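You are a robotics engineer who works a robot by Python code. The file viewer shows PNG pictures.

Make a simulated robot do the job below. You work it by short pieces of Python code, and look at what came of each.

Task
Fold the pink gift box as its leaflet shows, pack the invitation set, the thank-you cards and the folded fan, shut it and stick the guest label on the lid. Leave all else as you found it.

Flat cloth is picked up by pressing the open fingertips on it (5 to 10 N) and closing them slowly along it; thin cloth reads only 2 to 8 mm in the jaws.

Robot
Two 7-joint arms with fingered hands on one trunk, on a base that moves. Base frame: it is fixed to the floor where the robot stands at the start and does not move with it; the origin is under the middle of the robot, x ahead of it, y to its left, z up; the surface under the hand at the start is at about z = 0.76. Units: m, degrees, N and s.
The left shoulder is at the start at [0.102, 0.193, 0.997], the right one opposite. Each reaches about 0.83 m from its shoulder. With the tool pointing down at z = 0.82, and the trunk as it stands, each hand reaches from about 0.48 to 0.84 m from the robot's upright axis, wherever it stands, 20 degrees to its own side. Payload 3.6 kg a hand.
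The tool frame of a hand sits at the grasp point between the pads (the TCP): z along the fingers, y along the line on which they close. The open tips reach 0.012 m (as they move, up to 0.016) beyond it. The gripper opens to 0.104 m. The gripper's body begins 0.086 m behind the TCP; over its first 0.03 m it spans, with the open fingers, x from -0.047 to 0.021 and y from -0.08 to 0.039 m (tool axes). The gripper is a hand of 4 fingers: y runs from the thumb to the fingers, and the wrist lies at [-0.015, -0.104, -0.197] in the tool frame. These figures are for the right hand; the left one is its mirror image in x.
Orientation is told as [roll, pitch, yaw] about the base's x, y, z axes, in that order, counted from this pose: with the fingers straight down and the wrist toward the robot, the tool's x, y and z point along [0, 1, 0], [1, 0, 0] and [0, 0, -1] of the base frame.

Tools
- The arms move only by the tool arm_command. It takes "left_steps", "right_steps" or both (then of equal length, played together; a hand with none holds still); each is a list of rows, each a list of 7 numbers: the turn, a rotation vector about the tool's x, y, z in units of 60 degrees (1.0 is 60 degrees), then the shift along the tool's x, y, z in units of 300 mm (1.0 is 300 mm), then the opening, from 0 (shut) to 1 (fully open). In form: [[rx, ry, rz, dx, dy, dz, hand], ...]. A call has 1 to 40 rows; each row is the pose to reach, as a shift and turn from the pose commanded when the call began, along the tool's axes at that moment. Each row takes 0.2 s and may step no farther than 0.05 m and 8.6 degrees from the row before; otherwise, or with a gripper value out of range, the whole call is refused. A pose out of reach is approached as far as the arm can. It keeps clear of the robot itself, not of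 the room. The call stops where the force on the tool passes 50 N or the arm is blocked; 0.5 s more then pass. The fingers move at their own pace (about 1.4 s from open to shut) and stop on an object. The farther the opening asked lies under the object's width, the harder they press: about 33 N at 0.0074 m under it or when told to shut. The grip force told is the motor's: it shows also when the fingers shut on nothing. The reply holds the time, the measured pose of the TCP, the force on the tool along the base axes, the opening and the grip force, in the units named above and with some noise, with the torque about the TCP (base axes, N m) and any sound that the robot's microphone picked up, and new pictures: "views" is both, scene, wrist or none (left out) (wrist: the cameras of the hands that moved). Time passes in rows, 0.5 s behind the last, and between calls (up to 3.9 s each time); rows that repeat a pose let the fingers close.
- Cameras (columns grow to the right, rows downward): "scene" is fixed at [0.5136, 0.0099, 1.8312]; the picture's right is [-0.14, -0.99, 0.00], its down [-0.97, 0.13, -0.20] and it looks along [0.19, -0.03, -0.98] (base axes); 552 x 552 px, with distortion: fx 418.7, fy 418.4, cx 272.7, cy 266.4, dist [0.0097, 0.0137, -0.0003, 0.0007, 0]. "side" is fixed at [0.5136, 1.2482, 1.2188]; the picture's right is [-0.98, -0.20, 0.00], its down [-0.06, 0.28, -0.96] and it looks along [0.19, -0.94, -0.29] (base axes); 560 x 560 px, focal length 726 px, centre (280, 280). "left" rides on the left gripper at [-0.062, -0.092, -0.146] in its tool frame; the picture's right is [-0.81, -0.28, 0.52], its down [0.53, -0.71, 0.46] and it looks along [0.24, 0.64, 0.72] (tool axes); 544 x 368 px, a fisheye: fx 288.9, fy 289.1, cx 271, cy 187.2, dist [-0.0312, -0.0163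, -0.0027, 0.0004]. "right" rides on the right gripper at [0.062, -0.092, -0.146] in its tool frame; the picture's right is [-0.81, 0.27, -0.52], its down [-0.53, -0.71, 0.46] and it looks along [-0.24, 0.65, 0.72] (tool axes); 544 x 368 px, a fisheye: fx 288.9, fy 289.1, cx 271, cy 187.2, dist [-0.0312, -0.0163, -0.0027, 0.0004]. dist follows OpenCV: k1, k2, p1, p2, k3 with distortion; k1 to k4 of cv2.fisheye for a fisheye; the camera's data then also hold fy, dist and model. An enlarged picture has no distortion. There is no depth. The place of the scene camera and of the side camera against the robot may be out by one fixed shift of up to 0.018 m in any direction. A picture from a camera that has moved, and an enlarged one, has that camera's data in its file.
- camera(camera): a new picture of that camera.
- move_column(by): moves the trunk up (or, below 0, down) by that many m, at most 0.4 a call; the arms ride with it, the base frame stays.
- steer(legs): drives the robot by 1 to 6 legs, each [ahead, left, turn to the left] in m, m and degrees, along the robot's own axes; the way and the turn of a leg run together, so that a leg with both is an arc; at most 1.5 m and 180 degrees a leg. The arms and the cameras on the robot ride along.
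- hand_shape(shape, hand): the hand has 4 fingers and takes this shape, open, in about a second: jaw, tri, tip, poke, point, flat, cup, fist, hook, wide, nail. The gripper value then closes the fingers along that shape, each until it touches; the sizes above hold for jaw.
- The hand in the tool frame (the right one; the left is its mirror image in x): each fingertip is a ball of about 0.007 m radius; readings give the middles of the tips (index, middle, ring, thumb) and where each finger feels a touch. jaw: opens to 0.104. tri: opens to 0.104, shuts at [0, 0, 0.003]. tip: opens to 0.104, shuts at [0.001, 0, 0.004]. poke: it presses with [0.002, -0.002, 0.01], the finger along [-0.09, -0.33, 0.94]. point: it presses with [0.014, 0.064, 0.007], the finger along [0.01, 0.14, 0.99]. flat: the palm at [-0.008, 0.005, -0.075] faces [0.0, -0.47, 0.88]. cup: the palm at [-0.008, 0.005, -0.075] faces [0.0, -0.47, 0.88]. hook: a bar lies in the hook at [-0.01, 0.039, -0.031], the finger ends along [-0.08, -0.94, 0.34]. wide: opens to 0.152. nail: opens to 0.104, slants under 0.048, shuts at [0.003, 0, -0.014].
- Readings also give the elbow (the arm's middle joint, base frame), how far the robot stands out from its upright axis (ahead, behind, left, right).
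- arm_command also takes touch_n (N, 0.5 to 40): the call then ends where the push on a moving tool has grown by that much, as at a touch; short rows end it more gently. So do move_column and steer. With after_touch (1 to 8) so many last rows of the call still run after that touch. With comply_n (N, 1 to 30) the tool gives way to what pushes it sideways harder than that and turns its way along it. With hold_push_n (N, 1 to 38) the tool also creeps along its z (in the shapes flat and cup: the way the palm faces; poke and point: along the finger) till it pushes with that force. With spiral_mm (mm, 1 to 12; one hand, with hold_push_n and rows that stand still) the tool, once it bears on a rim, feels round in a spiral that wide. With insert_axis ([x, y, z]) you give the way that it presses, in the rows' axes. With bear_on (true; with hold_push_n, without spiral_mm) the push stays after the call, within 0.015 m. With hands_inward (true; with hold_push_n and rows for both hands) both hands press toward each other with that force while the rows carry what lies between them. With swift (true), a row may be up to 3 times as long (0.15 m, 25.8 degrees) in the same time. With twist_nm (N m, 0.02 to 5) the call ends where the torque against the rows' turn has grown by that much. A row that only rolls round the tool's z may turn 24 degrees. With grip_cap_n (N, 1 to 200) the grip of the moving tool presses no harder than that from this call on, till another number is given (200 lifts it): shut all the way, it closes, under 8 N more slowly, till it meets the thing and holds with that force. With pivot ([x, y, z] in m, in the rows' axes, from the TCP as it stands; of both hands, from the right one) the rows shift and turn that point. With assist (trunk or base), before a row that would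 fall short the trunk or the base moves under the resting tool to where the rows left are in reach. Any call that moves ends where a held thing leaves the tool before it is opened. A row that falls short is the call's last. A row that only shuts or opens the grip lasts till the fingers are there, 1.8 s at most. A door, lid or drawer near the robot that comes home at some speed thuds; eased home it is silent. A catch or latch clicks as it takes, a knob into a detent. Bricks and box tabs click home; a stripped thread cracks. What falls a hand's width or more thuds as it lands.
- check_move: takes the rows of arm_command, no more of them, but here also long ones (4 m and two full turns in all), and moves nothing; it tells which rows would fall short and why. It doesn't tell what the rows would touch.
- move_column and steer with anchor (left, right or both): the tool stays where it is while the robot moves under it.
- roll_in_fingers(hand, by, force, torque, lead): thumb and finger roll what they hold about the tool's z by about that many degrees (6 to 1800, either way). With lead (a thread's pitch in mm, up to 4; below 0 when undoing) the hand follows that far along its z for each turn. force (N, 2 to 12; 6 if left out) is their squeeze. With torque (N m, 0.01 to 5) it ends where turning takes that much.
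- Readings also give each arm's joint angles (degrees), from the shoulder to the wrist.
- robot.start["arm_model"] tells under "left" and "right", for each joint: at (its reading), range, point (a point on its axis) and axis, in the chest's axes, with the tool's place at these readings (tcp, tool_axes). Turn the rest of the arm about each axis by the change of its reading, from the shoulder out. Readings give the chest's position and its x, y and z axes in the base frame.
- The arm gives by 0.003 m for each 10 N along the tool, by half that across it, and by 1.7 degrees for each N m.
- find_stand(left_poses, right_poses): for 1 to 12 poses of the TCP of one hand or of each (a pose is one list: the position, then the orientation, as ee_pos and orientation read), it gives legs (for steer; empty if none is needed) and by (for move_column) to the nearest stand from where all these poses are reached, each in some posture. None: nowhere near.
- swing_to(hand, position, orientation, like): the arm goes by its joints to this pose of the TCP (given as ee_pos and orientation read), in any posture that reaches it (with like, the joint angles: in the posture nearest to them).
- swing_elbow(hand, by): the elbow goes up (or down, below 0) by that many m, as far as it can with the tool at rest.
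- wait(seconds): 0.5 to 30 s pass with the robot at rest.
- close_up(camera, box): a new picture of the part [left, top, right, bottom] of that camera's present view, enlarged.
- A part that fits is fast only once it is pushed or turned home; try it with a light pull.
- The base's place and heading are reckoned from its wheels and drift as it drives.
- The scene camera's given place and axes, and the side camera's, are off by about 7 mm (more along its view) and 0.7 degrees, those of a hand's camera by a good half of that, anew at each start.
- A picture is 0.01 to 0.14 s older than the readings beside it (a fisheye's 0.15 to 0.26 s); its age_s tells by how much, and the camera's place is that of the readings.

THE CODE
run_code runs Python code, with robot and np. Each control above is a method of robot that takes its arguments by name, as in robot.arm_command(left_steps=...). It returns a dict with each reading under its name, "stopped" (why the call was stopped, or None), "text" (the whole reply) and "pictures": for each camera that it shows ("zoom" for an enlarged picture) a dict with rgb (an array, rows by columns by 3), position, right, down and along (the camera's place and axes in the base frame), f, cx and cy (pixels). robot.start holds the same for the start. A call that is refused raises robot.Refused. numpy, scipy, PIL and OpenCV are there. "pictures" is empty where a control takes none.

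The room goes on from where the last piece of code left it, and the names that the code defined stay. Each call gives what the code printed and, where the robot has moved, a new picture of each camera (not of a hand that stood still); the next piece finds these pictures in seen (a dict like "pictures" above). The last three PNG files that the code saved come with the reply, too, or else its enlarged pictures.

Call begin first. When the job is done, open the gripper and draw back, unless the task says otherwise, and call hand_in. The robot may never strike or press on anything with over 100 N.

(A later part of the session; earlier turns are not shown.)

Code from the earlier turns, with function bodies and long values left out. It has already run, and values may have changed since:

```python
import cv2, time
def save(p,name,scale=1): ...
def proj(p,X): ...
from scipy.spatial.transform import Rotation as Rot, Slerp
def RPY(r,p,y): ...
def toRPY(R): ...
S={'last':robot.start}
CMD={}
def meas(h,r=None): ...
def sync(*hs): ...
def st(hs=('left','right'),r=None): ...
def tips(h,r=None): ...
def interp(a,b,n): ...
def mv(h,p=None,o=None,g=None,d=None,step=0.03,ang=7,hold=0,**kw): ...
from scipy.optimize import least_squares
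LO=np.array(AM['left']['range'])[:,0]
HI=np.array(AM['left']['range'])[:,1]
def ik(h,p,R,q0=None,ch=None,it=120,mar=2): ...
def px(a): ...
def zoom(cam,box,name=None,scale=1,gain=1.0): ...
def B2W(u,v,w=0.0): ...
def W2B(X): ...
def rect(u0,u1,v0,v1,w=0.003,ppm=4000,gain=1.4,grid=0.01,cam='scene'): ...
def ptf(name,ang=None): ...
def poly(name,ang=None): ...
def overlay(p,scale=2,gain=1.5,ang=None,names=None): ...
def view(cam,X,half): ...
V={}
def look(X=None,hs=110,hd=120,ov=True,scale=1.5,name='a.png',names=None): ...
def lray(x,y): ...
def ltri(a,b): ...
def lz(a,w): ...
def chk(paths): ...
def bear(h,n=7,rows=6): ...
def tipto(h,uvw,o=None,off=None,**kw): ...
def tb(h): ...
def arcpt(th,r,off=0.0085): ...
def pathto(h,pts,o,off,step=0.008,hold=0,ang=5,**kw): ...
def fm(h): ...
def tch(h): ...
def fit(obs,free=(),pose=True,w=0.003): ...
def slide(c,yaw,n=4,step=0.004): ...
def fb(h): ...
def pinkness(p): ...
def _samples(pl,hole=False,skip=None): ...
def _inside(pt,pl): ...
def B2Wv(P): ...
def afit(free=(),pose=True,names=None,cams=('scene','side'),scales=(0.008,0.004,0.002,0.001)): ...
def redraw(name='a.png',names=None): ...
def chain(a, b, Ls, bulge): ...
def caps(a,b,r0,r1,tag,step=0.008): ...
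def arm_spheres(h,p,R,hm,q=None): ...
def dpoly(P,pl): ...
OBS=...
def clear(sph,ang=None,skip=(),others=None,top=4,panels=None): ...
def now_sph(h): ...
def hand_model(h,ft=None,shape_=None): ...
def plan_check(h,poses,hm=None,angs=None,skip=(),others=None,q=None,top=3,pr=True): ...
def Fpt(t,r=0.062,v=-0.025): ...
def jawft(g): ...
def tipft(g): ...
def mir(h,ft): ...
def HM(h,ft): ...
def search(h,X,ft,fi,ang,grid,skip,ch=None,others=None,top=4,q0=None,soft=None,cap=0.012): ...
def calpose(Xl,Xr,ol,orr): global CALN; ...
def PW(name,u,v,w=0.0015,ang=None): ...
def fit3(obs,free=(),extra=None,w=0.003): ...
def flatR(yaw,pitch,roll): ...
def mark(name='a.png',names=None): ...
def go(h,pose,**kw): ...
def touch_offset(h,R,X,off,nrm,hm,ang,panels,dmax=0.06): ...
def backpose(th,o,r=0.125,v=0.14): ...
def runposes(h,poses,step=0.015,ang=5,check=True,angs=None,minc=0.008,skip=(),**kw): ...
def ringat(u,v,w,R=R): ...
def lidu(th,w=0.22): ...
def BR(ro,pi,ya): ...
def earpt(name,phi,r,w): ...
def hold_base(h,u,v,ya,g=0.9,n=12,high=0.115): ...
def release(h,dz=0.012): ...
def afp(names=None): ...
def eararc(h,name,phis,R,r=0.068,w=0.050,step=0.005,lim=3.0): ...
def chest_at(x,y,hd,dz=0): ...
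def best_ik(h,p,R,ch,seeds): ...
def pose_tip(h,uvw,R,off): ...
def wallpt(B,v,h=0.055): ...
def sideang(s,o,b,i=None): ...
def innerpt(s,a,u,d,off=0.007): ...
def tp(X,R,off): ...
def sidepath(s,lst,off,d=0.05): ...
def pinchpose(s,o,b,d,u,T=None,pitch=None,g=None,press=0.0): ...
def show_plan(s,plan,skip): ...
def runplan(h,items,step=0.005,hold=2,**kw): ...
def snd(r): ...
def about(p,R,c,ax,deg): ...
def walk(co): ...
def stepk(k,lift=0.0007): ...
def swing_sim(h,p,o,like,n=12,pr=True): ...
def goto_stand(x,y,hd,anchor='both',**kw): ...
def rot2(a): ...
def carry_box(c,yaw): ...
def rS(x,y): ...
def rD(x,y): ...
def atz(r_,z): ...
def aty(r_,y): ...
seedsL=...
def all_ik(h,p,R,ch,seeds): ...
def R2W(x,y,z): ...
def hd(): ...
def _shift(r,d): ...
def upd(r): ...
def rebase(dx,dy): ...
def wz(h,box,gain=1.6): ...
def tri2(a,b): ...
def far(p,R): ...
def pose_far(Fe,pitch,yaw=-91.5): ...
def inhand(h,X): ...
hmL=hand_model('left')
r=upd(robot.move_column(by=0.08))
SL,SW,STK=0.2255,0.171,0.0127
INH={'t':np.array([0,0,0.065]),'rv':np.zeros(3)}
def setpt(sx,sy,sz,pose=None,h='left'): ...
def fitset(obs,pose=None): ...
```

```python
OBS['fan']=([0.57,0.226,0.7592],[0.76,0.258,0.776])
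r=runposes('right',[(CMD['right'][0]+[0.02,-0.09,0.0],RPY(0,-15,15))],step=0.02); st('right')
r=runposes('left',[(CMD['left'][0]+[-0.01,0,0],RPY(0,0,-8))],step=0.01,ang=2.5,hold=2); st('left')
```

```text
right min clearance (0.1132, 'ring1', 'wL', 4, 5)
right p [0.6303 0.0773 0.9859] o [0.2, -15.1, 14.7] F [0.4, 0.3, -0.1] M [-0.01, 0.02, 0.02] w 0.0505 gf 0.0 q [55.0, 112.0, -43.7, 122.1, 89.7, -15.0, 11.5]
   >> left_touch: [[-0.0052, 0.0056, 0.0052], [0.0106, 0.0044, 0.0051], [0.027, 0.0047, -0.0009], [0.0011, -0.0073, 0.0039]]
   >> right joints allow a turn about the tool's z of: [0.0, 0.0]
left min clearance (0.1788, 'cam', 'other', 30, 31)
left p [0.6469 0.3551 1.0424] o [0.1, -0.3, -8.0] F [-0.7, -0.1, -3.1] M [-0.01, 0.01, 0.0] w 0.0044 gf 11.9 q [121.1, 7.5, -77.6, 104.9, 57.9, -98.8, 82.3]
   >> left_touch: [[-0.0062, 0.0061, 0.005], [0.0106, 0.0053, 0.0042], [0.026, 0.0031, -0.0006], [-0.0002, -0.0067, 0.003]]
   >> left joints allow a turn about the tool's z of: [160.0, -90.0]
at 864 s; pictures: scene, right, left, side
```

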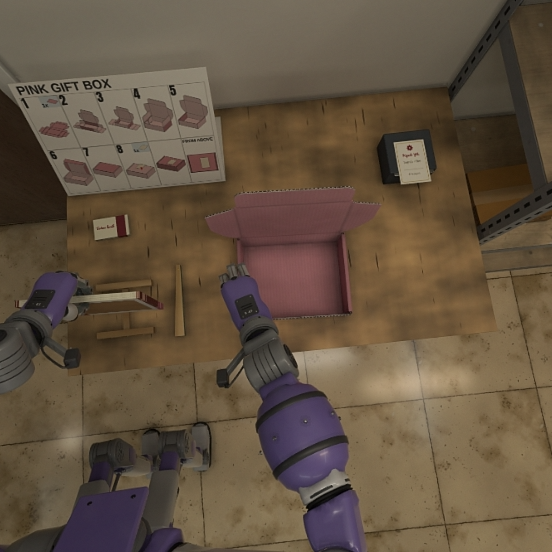

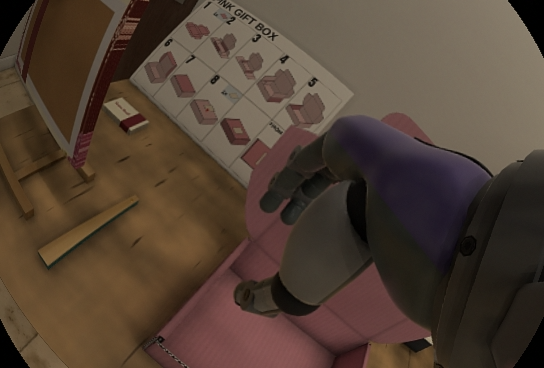

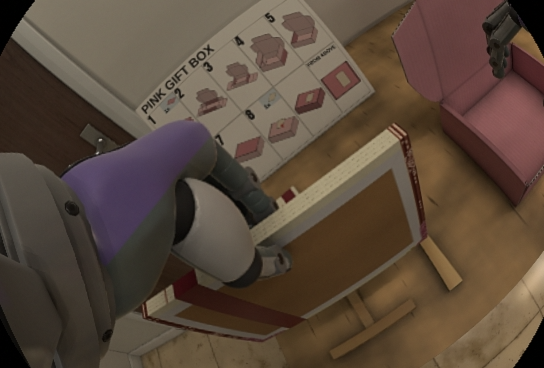

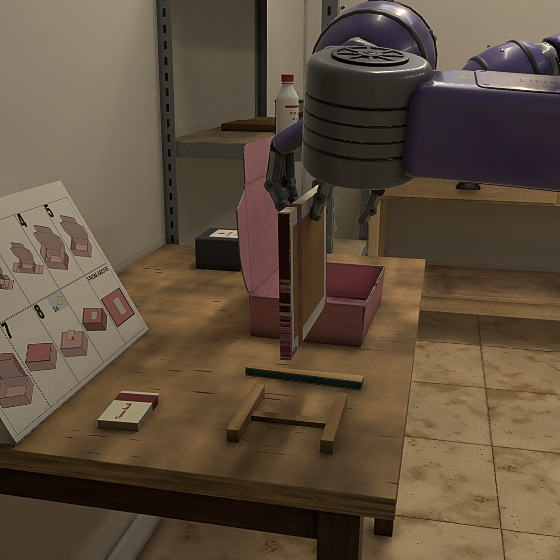

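```python
pz=zoom('side',[255,150,355,250],None)
im=np.clip(pz['rgb']*1.8,0,255).astype(np.uint8).copy()
p,R=meas('left'); hm=hand_model('left')
for P_,r_,t_ in zip(*hm):
    if t_.startswith(('thumb','index')):
        X=p+R@P_; u,v=proj(pz,X); cv2.circle(im,(int(u),int(v)),int(r_*pz['f']/((X-pz['position'])@pz['along'])),(255,255,0),1,cv2.LINE_AA)
save(np.hstack([np.clip(pz['rgb']*1.8,0,255).astype(np.uint8),im]),'b.png')
r=goto_stand(0.2,0.05,0,anchor=None); st()
look(B2W(0,0,0.12),hs=110,hd=130); mark()
```

```text
None [np.float64(0.2027), np.float64(0.0451), 0.6] []
left p [ 0.6785 -0.0595  1.0418] o [0.1, -0.2, -8.4] F [0.4, -1.0, -2.9] M [0.01, 0.0, -0.02] w 0.0048 gf 11.9 q [121.1, 7.5, -77.6, 104.9, 57.9, -98.8, 82.2]
right p [ 0.6603 -0.3363  0.9855] o [0.1, -15.1, 14.5] F [0.3, 0.5, 0.2] M [0.0, -0.01, 0.01] w 0.0505 gf 0.1 q [55.1, 112.3, -43.7, 122.2, 90.2, -14.9, 11.2]
   >> left_touch: [[-0.0078, 0.0063, 0.0041], [0.011, 0.0047, 0.0039], [0.027, 0.0044, 0.0005], [0.0006, -0.0076, 0.0026]]
at 869 s; pictures: scene, right, left, side, b.png, a.png
```

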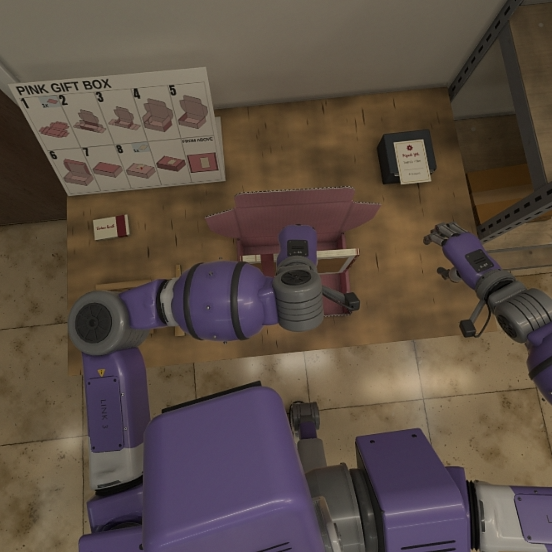

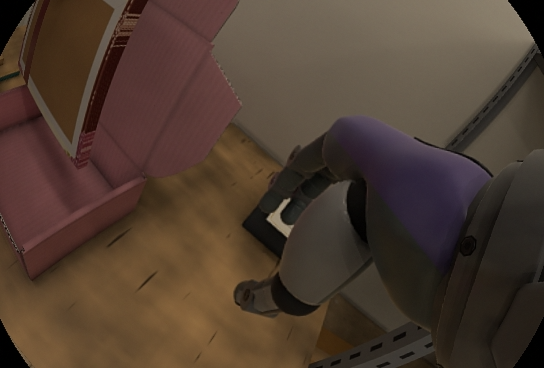

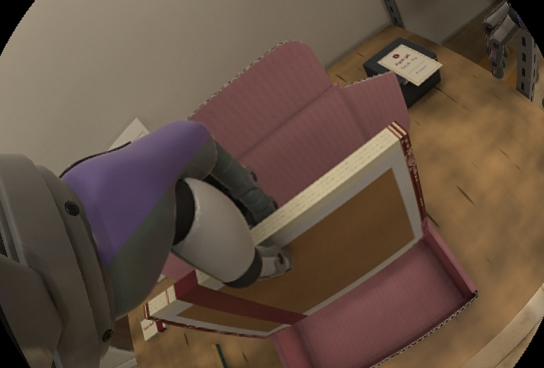

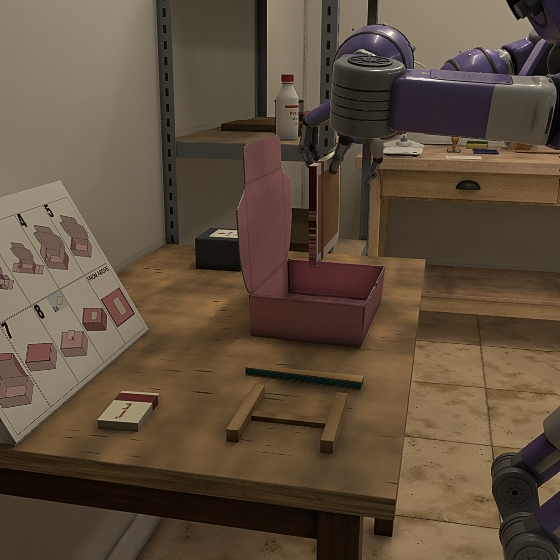

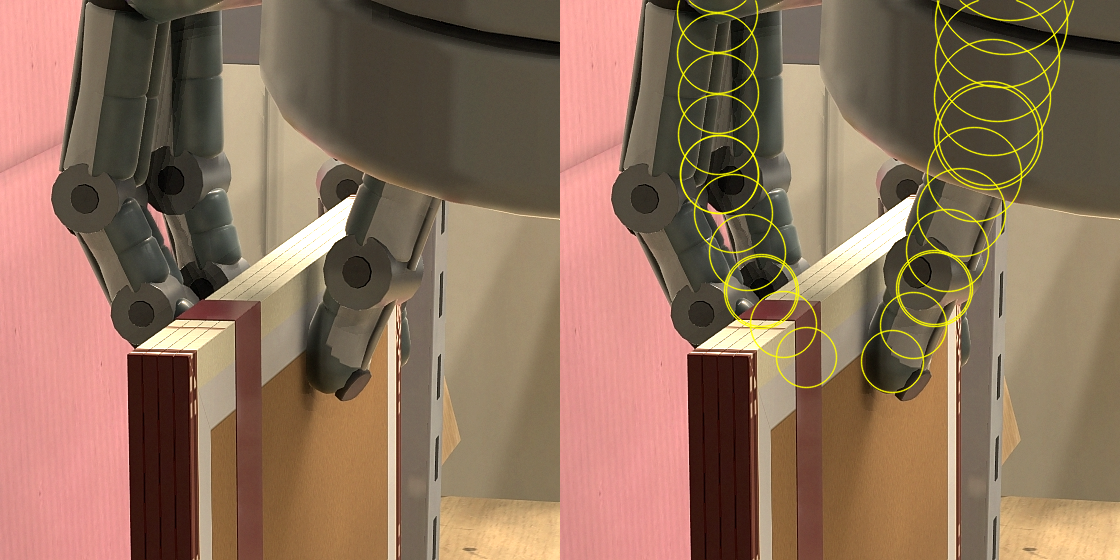

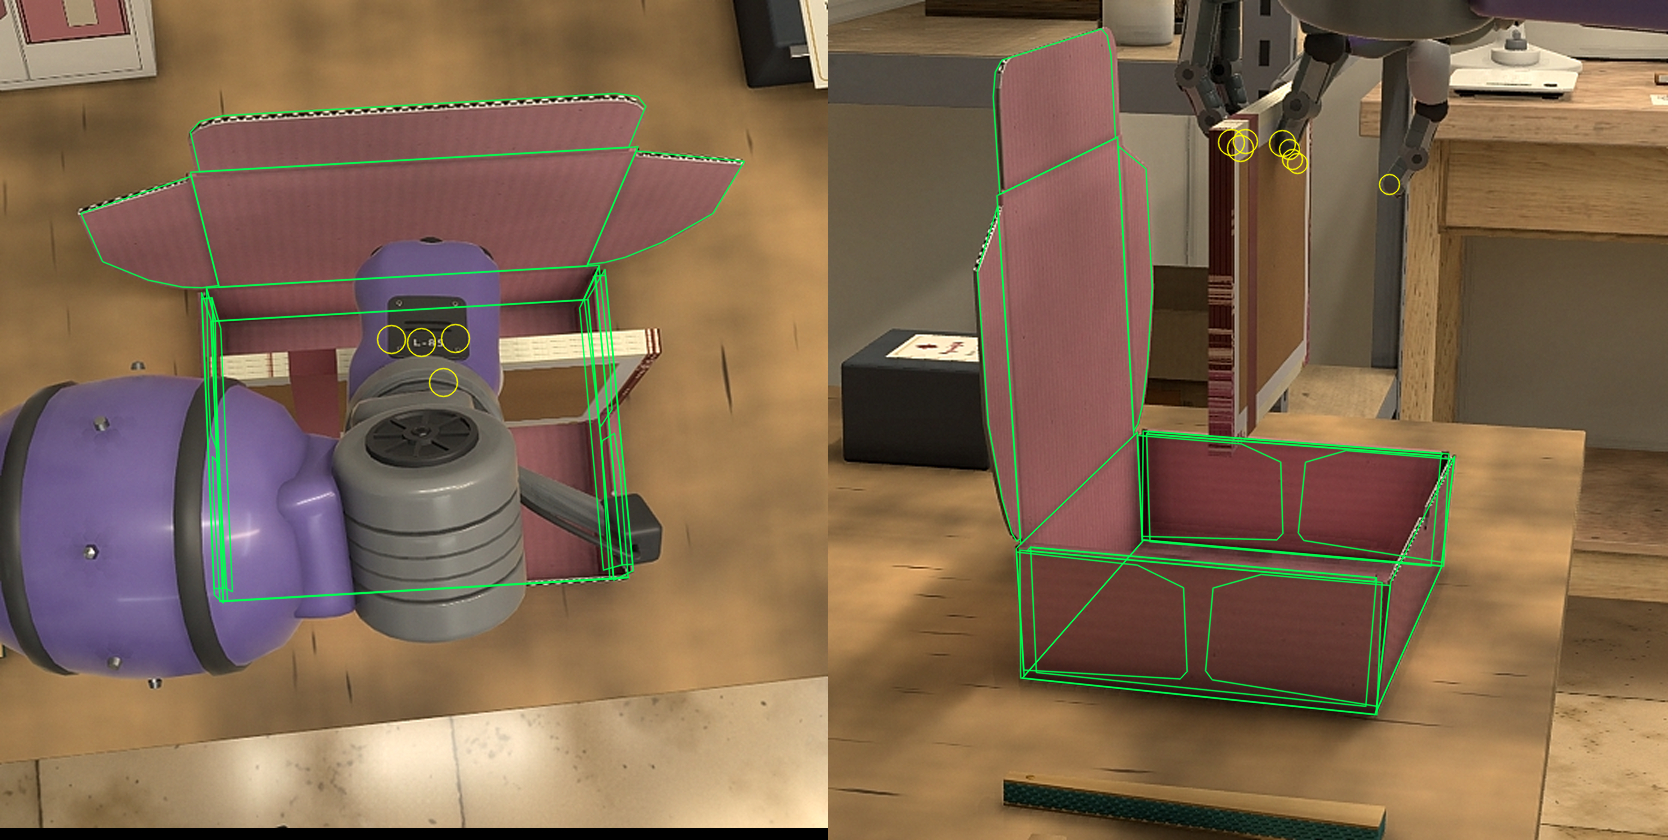

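```python
fitset([((-1,1,-1),(659,328)),((-1,-1,-1),(661,350)),((1,1,-1),(1210,128)),((1,-1,-1),(1234,128)),((1,1,1),(1209,455)),((1,-1,1),(1232,455)),((-1,-1,1),(1308,366))])
def drawset(name='a.png',names=None,pose=None):
    sc=V['scale']; ims=[]
    for c in ('scene','side'):
        im=overlay(V[c],sc,names=names)
        C={(a,b,d):(proj(V[c],setpt(a,b,d,pose))+.5)*sc-.5 for a in(-1,1) for b in(-1,1) for d in(-1,1)}
        for k in C:
            for i in range(3):
                k2=list(k); k2[i]*=-1
                cv2.line(im,tuple(np.round(C[k]*8).astype(int)),tuple(np.round(C[tuple(k2)]*8).astype(int)),(0,200,255),1,cv2.LINE_AA,3)
        for h in ('left','right'):
            for X in tips(h):
                u,v=(proj(V[c],X)+.5)*sc-.5; cv2.circle(im,(int(round(u)),int(round(v))),int(round(0.007*V[c]['f']*sc/((X-V[c]['position'])@V[c]['along']))),(255,255,0),1,cv2.LINE_AA)
        ims.append(im)
    H=max(i.shape[0] for i in ims); save(np.hstack([cv2.copyMakeBorder(i,0,H-i.shape[0],0,0,0) for i in ims]),name)
drawset(names=[])
for k in ((1,-1,1),(-1,-1,1),(1,-1,-1),(-1,-1,-1)): print(k,W2B(setpt(*k)).round(4))
```

```text
t [ 0.006  -0.004   0.0673] rv deg [ 1.4  0.4 -5.1] res [0.5 0.9 0.4 0.2 0.4 0.5 0.4]
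(1, -1, 1) [-0.0142  0.1133  0.1311]
(-1, -1, 1) [-0.0113 -0.1122  0.1288]
(1, -1, -1) [-0.0108  0.1116  0.3021]
(-1, -1, -1) [-0.0079 -0.1139  0.2997]
at 869 s; pictures: a.png
```

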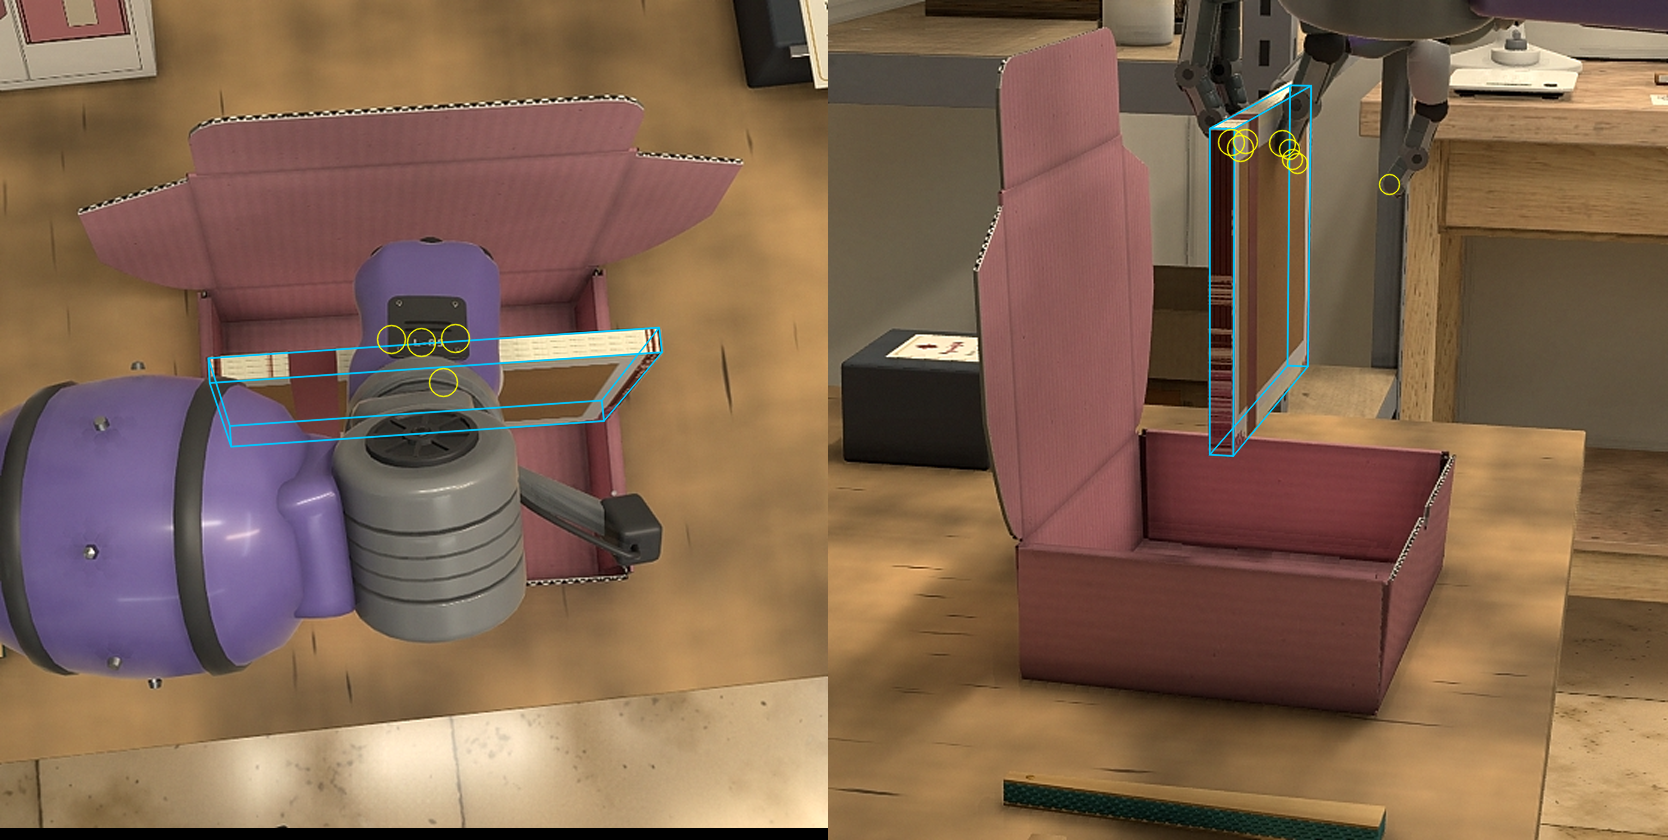

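```python
def setpose(up,wp,th,lag=0,v=0.0):
    Rs=BR(0,-th,0); Q=Rot.from_rotvec(INH['rv']).as_matrix()
    c=B2W(up,v,wp)-Rs@np.array([0,-STK/2,SW/2]); R=Rs@Q.T; p=c-R@INH['t']
    if lag:
        ax=B2W(0,1,0)-B2W(0,0,0); p,R=about(p,R,p+R@np.array([0,0,0.005]),ax,lag)
    return p,R
for a in ((0.03,0.10,3),(0.075,0.02,10),(0.078,0.003,25),(0.085,0.003,45),(0.088,0.003,60,10),(0.088,0.003,65,15)):
    P_=setpose(*a); print(a,W2B(P_[0]).round(4),np.round(toRPY(P_[1]),1),clear(arm_spheres('left',*P_,hand_model('left')),top=2))
r=runposes('left',[setpose(0.03,0.10,3),setpose(0.075,0.02,10)],step=0.008,ang=1.5,hold=2); st('left')
look(B2W(0,0,0.1),hs=110,hd=130); drawset(names=[])
```

```text
(0.03, 0.1, 3) [ 0.0302 -0.0058  0.2531] [-0.1 -4.4 -9.2] [(0.0408, 'ring0', 'tuck'), (0.0464, 'ring1', 'lid')]
(0.075, 0.02, 10) [ 0.0565 -0.0058  0.172 ] [  0.5 -11.3  -9.2] [(0.0148, 'ring0', 'lid'), (0.0261, 'middle0', 'tuck')]
(0.078, 0.003, 25) [ 0.0208 -0.0058  0.1451] [  2.  -26.3  -9.7] [(0.059, 'ring1', 'lid'), (0.089, 'middle0', 'tuck')]
(0.085, 0.003, 45) [-0.0173 -0.0058  0.1169] [  4.8 -46.1 -11.4] [(0.0469, 'thumb0', 'F'), (0.0968, 'thumb2', 'base')]
(0.088, 0.003, 60, 10) [-0.0398 -0.0058  0.0873] [  5.8 -51.1 -12.2] [(0.0059, 'thumb0', 'F'), (0.0667, 'thumb2', 'base')]
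(0.088, 0.003, 65, 15) [-0.0464 -0.0058  0.0762] [  5.8 -51.1 -12.2] [(-0.0057, 'thumb0', 'F'), (0.0556, 'thumb2', 'base')]
left min clearance (0.0148, 'ring0', 'lid', 16, 17)
left p [ 0.7361 -0.0616  0.9332] o [0.4, -11.1, -9.2] F [0.4, -0.2, -2.4] M [-0.03, 0.05, 0.0] w 0.0047 gf 12.3 q [110.5, 9.3, -91.0, 101.9, 33.5, -84.7, 85.4]
   >> left_touch: [[-0.0073, 0.0055, 0.0044], [0.0113, 0.004, 0.0043], [0.0266, 0.0024, -0.0012], [-0.0005, -0.0069, 0.0032]]
   >> left joints allow a turn about the tool's z of: [160.0, -100.0]
at 873 s; pictures: scene, left, side, a.png
```

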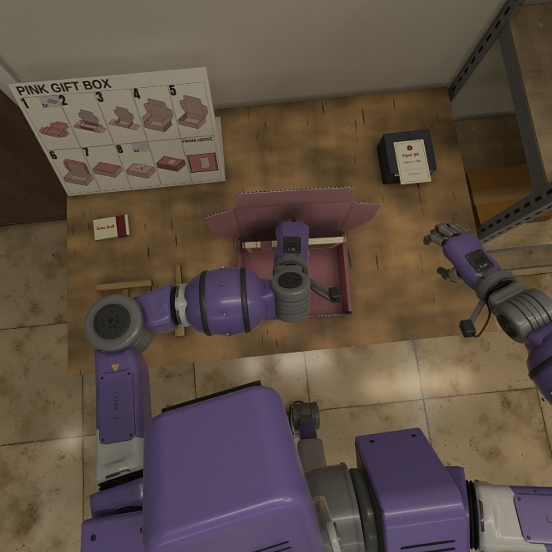

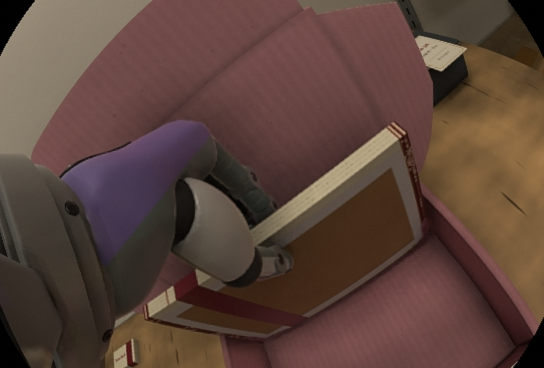

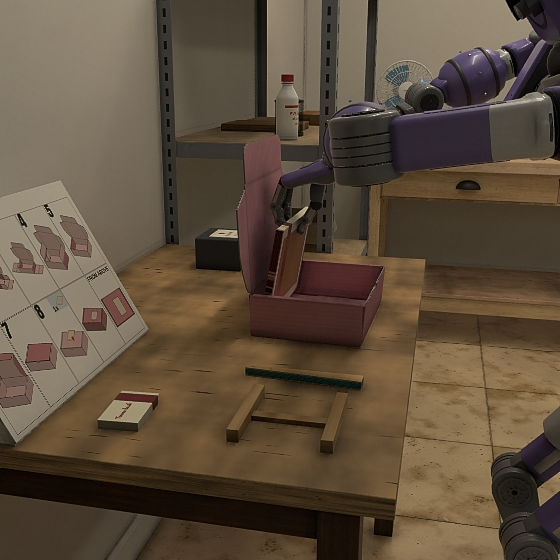

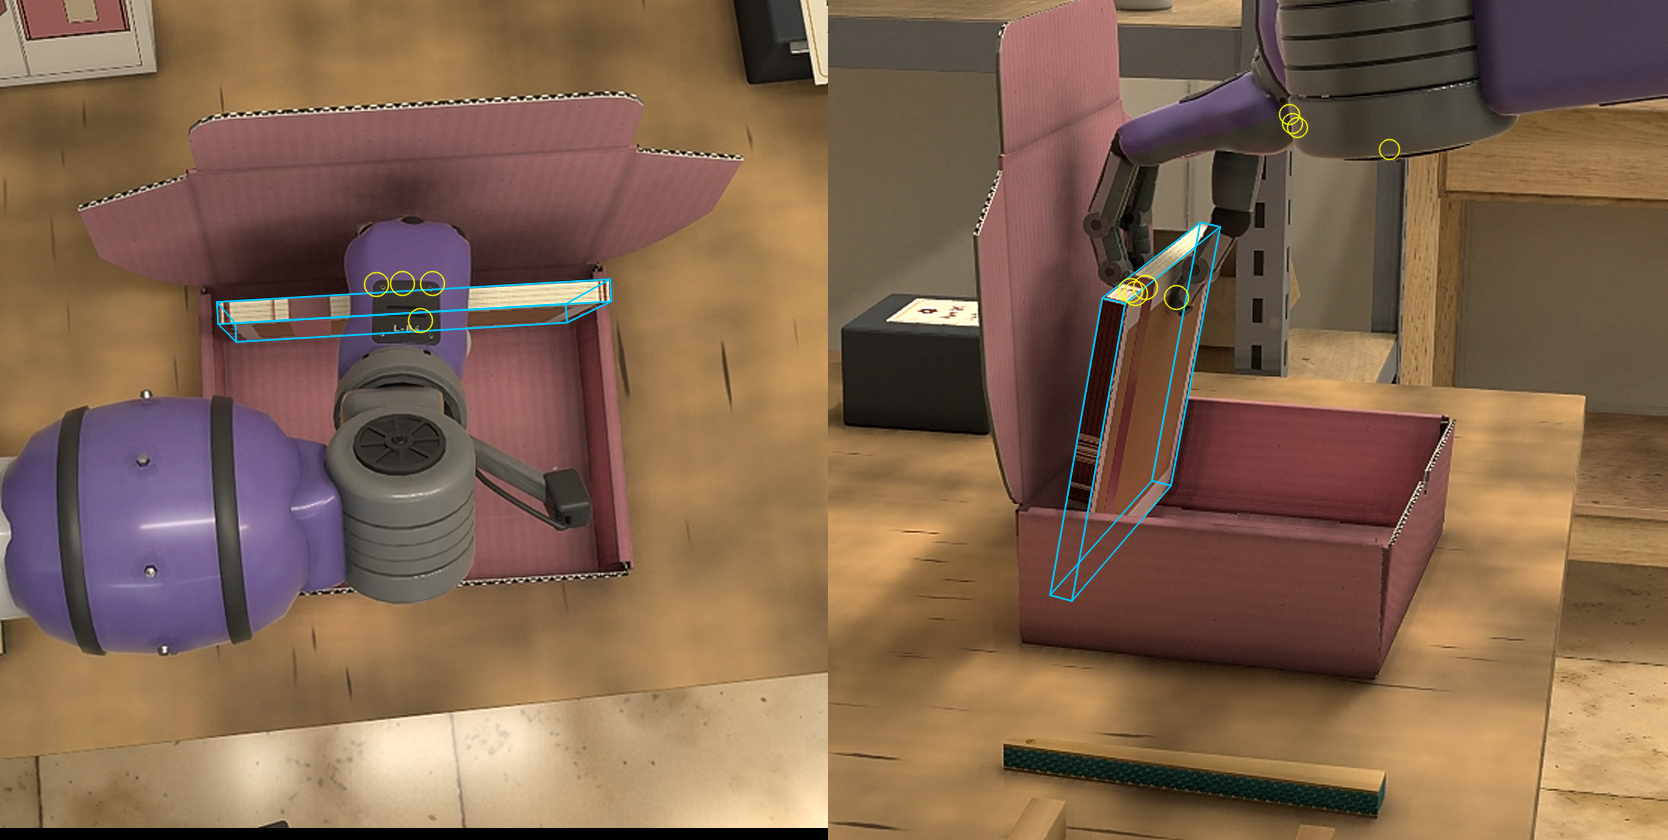

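```python
r=runposes('left',[setpose(0.080,0.009,15,v=0.0005)],step=0.004,ang=1.5,hold=2); print(fb('left'))
r=mv('left',d=[0,0,-0.009],step=0.001,touch_n=1.5,verbose=False); print(r['stopped'])
r=upd(robot.wait(seconds=0.5)); print(fb('left'),[W2B(setpt(*k)).round(4) for k in ((1,-1,1),(-1,-1,1))])
```

```text
left min clearance (0.0176, 'ring0', 'lid', 0, 4)
[-0.3 -0.4 -2.6]
stopped in row 9 (left hand): the force on the tool changed by as much as was asked; the commanded pose now lies on the row's line, as far along as the tool got
[ 0.1  0.  -2.2] [array([0.0822, 0.1134, 0.0047]), array([ 0.082 , -0.1121,  0.0047])]
at 877 s; pictures: scene, left, side
```

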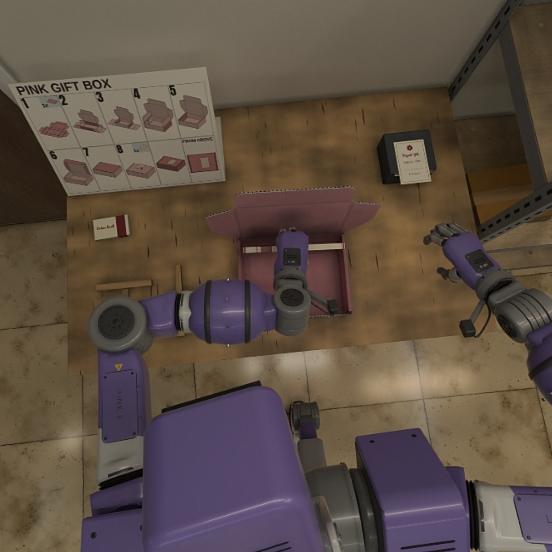

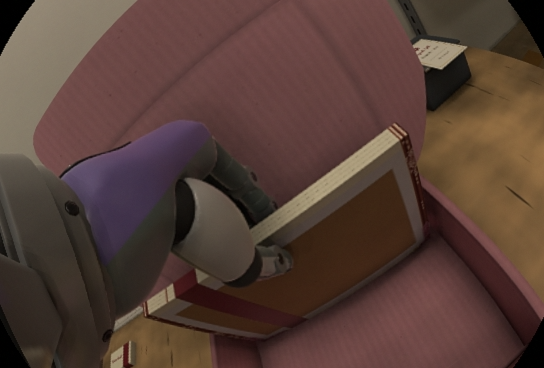

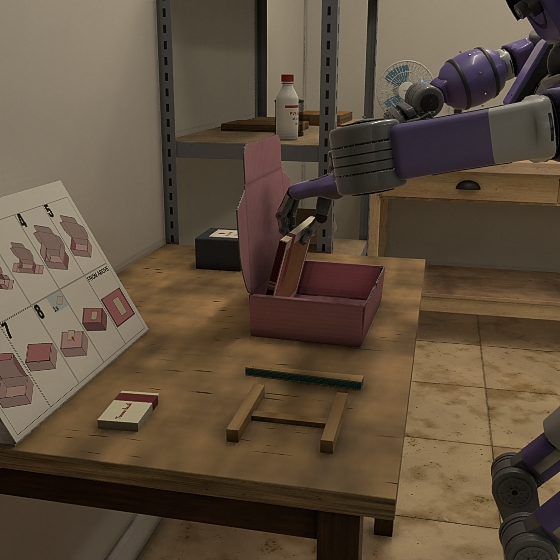

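```python
sync('left')
def upf(th): return 0.0945-STK*np.cos(np.radians(th))
for ths in ((18,21,24,27),(30,33,36,40)):
    r=runposes('left',[setpose(upf(t)-0.0005,0.003,t,v=0.0005) for t in ths],step=0.005,ang=1.5,hold=3); print(ths[-1],fb('left'),S['last']['left_moment'],[W2B(setpt(*k)).round(4) for k in ((1,-1,1),(-1,-1,1))])
st('left'); look(B2W(0,0,0.08),hs=110,hd=130); drawset()
```

```text
left min clearance (0.0297, 'ring0', 'lid', 0, 8)
27 [-1.   0.1  1.5] [0.02, -0.02, 0.0] [array([0.0788, 0.1127, 0.0037]), array([ 0.0779, -0.1128,  0.0041])]
left min clearance (0.0638, 'thumb0', 'F', 9, 10)
40 [-1.3  0.6  0.6] [-0.01, -0.01, 0.02] [array([0.0862, 0.1141, 0.0024]), array([ 0.0869, -0.1114,  0.0027])]
left p [ 0.6742 -0.0571  0.8838] o [3.9, -41.4, -10.6] F [-1.1, 1.3, 0.7] M [-0.01, -0.01, 0.02] w 0.0048 gf 11.8 q [99.2, 5.5, -113.2, 113.7, -12.9, -104.2, 104.2]
   >> left_touch: [[-0.0069, 0.0061, 0.0039], [0.0112, 0.0053, 0.0041], [0.026, 0.0046, -0.0004], [0.0011, -0.0076, 0.0029]]
   >> left joints allow a turn about the tool's z of: [130.0, -80.0]
at 882 s; pictures: scene, left, side, a.png
```

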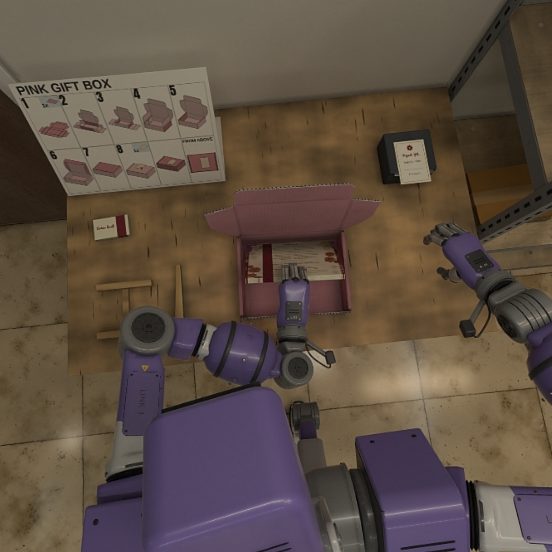

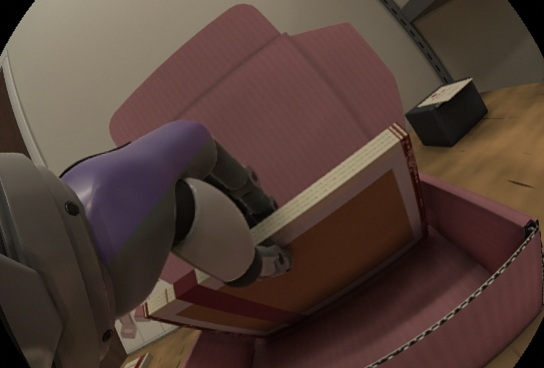

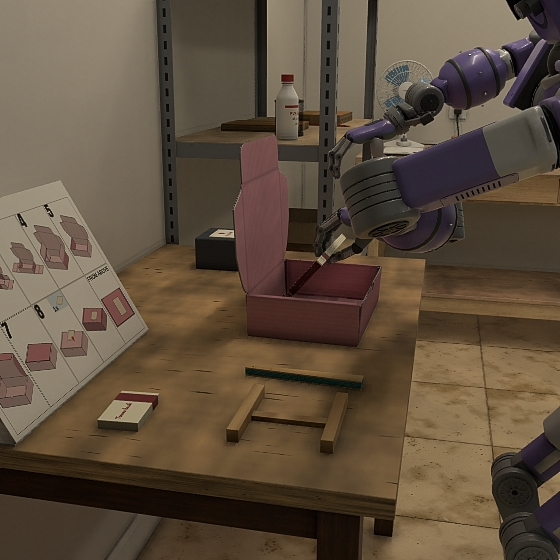

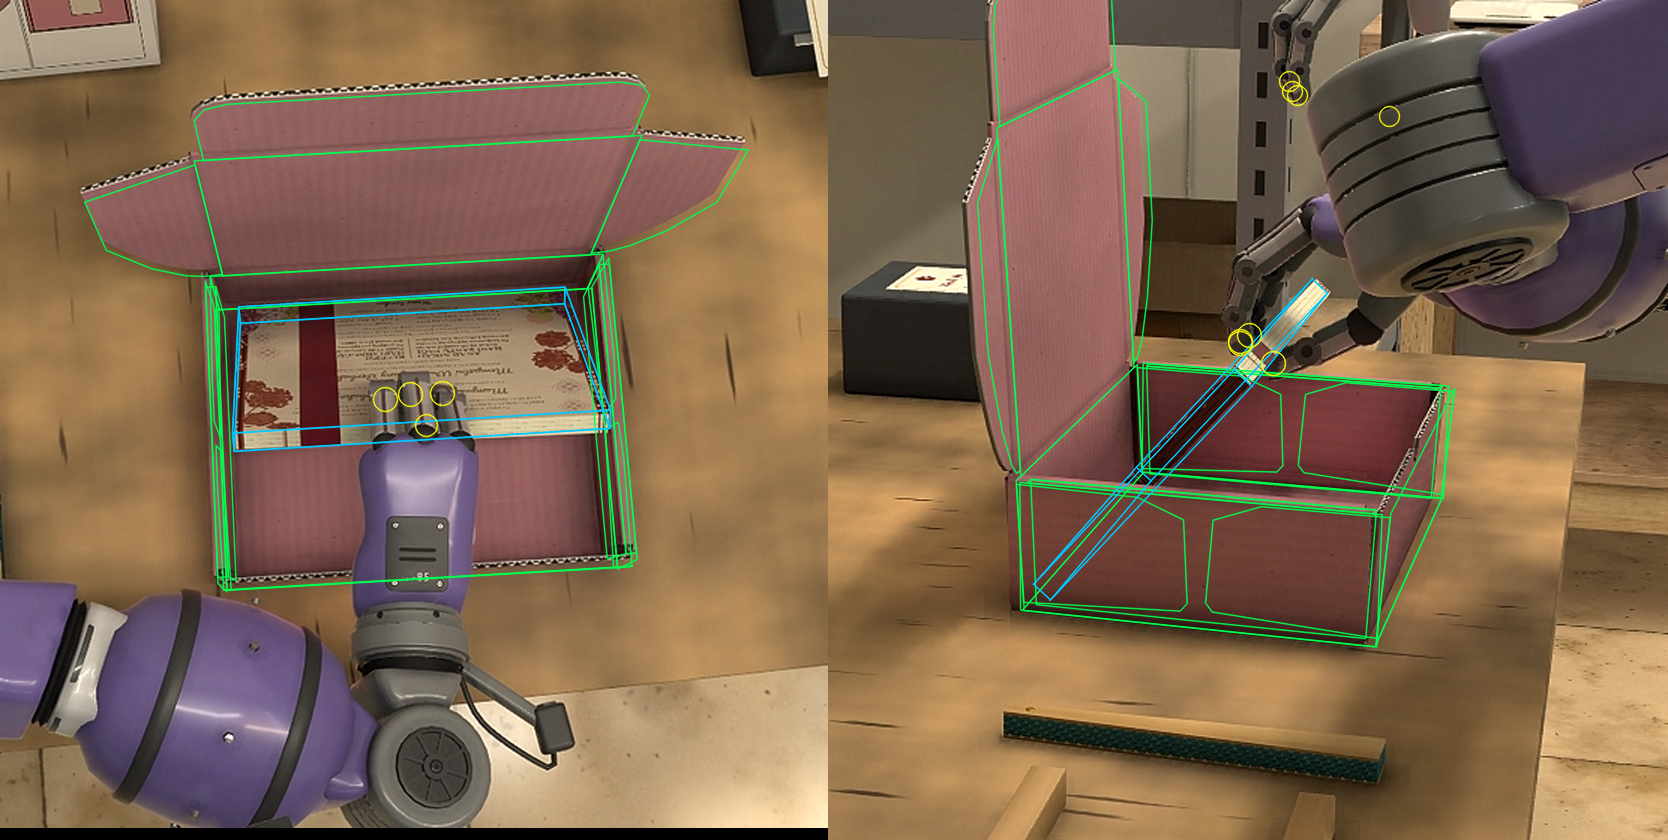

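```python
fit([('wL',0.331,0.184,(81,191)),('wR',0.331,-0.184,(744,141)),('lid',0.3595,0.12,(191,152)),('lid',0.3595,-0.12,(637,130)),('F',-0.17,0.1283,(222,580)),('F',-0.17,-0.1283,(628,557)),('base',0.097,0.133,(1013,606)),('base',-0.097,0.133,(1367,643))],free=('B',),w=0.0015)
drawset()
print([W2B(setpt(*k)).round(4) for k in ((1,-1,1),(-1,-1,1),(1,1,1),(-1,1,1))])
save(np.hstack([wz('left',[360,160,500,300],2.2),wz('left',[180,260,320,368],2.2)[:368,:]]) if False else wz('left',[340,160,544,320],2.2),'b.png')
```

```text
BOX {'c': array([ 0.6854, -0.0523]), 'yaw': -4.051507219827011} {'B': 86.9} res mm [1.4 0.6 0.1 1.9 1.2 1.1 2.5 2.6]
[array([0.0812, 0.113 , 0.0024]), array([ 0.082 , -0.1125,  0.0027]), array([0.0909, 0.1131, 0.0106]), array([ 0.0917, -0.1124,  0.0109])]
at 882 s; pictures: a.png, b.png
```

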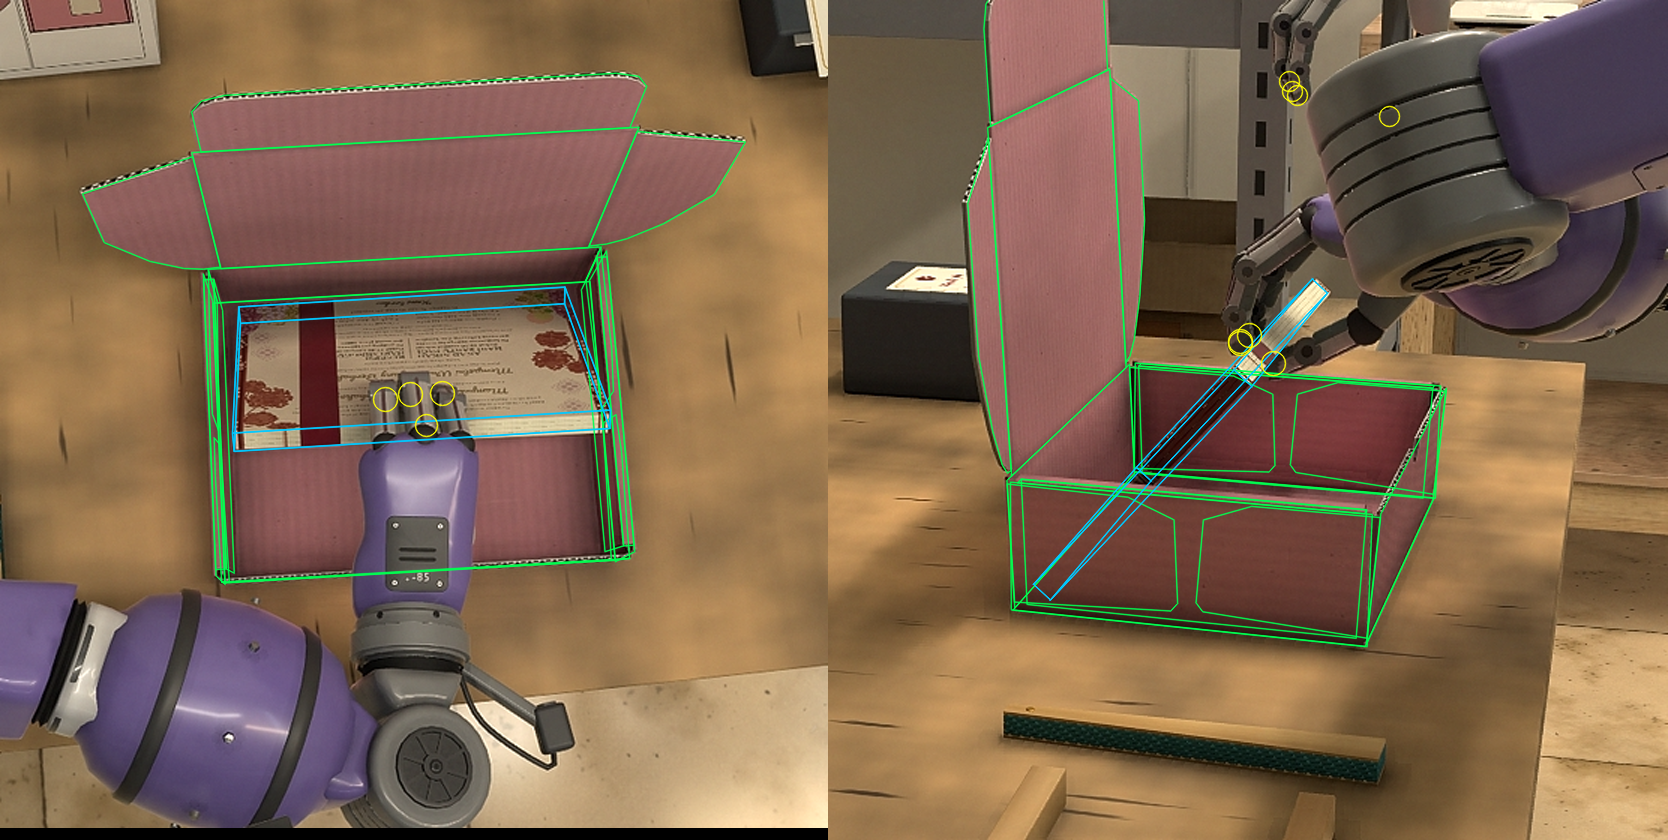

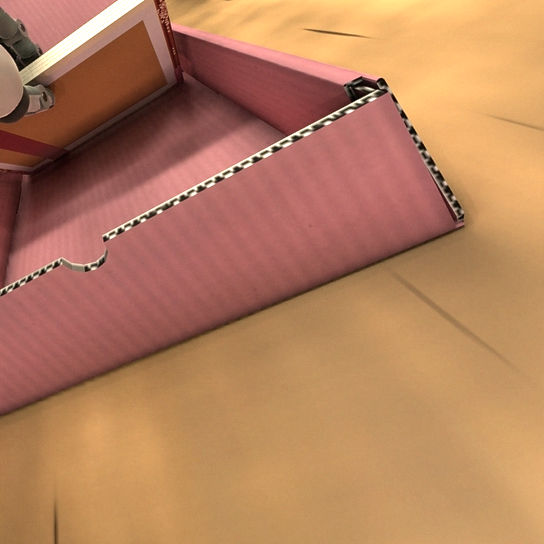

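```python
r=runposes('left',[setpose(0.0818,0.0035,t,v=0.0) for t in (43,46,49,52)],step=0.005,ang=1.5,hold=3); print(fb('left'),S['last']['left_moment'],[W2B(setpt(*k)).round(4) for k in ((1,-1,1),(-1,-1,1))])
oth=now_sph('left'); hm=hand_model('right',jawft(0.9),'jaw')
for ya in (90,75):
    R=BR(0,0,ya); P_=[tp(B2W(0.036,-0.1283,w),R,np.array([-0.0025,0.0543,0.0035])) for w in (0.14,0.085)]
    plan_check('right',interp(CMD['right'],P_[0],4)+[P_[1]],hm=hm,others=oth)
```

```text
left min clearance (0.0219, 'thumb0', 'F', 8, 9)
[-0.1  0.  -1.5] [0.01, 0.02, -0.01] [array([0.0828, 0.1137, 0.0037]), array([ 0.0836, -0.1118,  0.0034])]
0 ik0.0001 [ 57. 100. -39. 114. 113. -30. -27.] [(0.0644, 'middle1', 'wR'), (0.1097, 'index1', 'lid'), (0.1192, 'index1', 'tuck')]
1 ik0.0000 [ 60.  85. -34. 105. 111. -51. -42.] [(0.0344, 'ring1', 'wR'), (0.0801, 'middle1', 'lid'), (0.0953, 'middle0', 'tuck')]
2 ik0.0000 [ 69.  69. -34.  95. 106. -72. -54.] [(0.0299, 'ring1', 'wR'), (0.0471, 'ring1', 'lid'), (0.0745, 'ring0', 'tuck')]
3 ik0.0000 [ 78.  57. -40.  85. 102. -87. -67.] [(0.0293, 'palm', 'wR'), (0.0347, 'ring1', 'lid'), (0.0559, 'palm', 'tuck')]
4 ik0.0001 [ 73.  55. -41.  82. 100. -82. -72.] [(0.0013, 'middle2', 'bR'), (0.0018, 'middle2', 'oR'), (0.0019, 'middle2', 'iR')]
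0 ik0.0000 [ 55. 103. -39. 117. 108. -27. -19.] [(0.0666, 'index1', 'wR'), (0.1121, 'index1', 'lid'), (0.1215, 'index1', 'tuck')]
1 ik0.0000 [ 56.  89. -33. 110. 107. -44. -31.] [(0.0404, 'ring1', 'wR'), (0.0842, 'index1', 'lid'), (0.0996, 'index0', 'tuck')]
2 ik0.0000 [ 62.  75. -31. 104. 103. -62. -41.] [(0.0319, 'ring1', 'wR'), (0.0542, 'ring1', 'lid'), (0.0806, 'ring0', 'tuck')]
3 ik0.0000 [ 69.  64. -35.  96.  99. -76. -50.] [(0.0341, 'ring1', 'wR'), (0.0351, 'ring1', 'lid'), (0.0563, 'middle2', 'bR')]
4 ik0.0001 [ 64.  62. -37.  93.  97. -70. -55.] [(0.0013, 'middle2', 'bR'), (0.0014, 'middle2', 'oR'), (0.0024, 'index2', 'iR')]
at 885 s; pictures: scene, left, side
```

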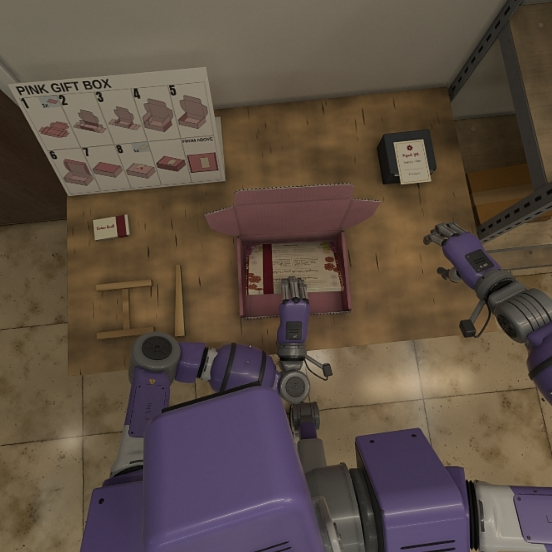

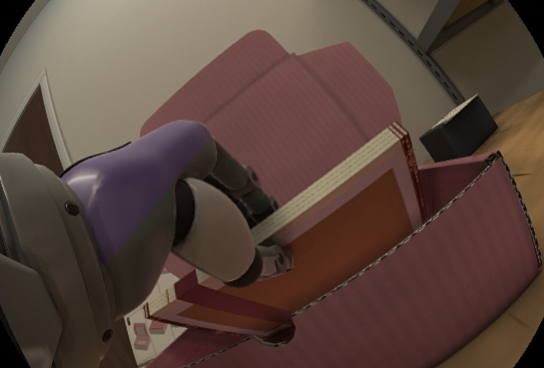

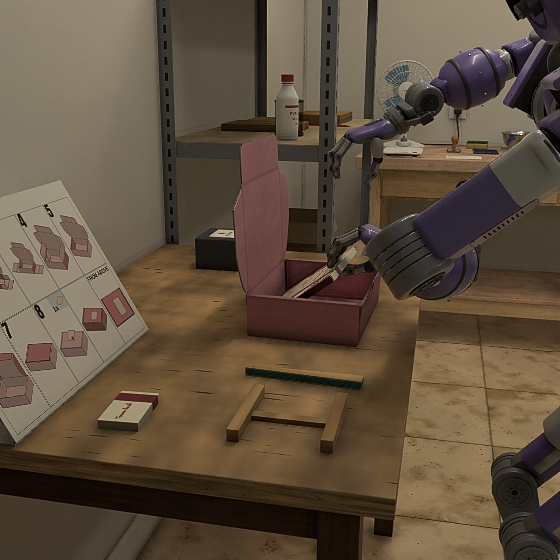

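```python
R=BR(0,0,88); off=np.array([-0.0025,0.0543,0.0035])
r=runposes('right',[tp(B2W(0.036,-0.1283,0.14),R,off)],step=0.02,g=0.9)
r=runposes('right',[tp(B2W(0.036,-0.1283,0.092),R,off)],step=0.012,hold=2,minc=0.004); print(tb('right'))
look(B2W(0,0,0.08),hs=110,hd=130); drawset()
```

```text
right min clearance (0.0311, 'palm', 'wR', 14, 15)
right min clearance (0.0082, 'index2', 'bR', 4, 5)
[[ 0.0261 -0.1268  0.0891]
 [ 0.0447 -0.1269  0.0897]
 [ 0.0603 -0.1279  0.0937]
 [ 0.0296 -0.2358  0.091 ]]
at 890 s; pictures: scene, right, side, a.png
```

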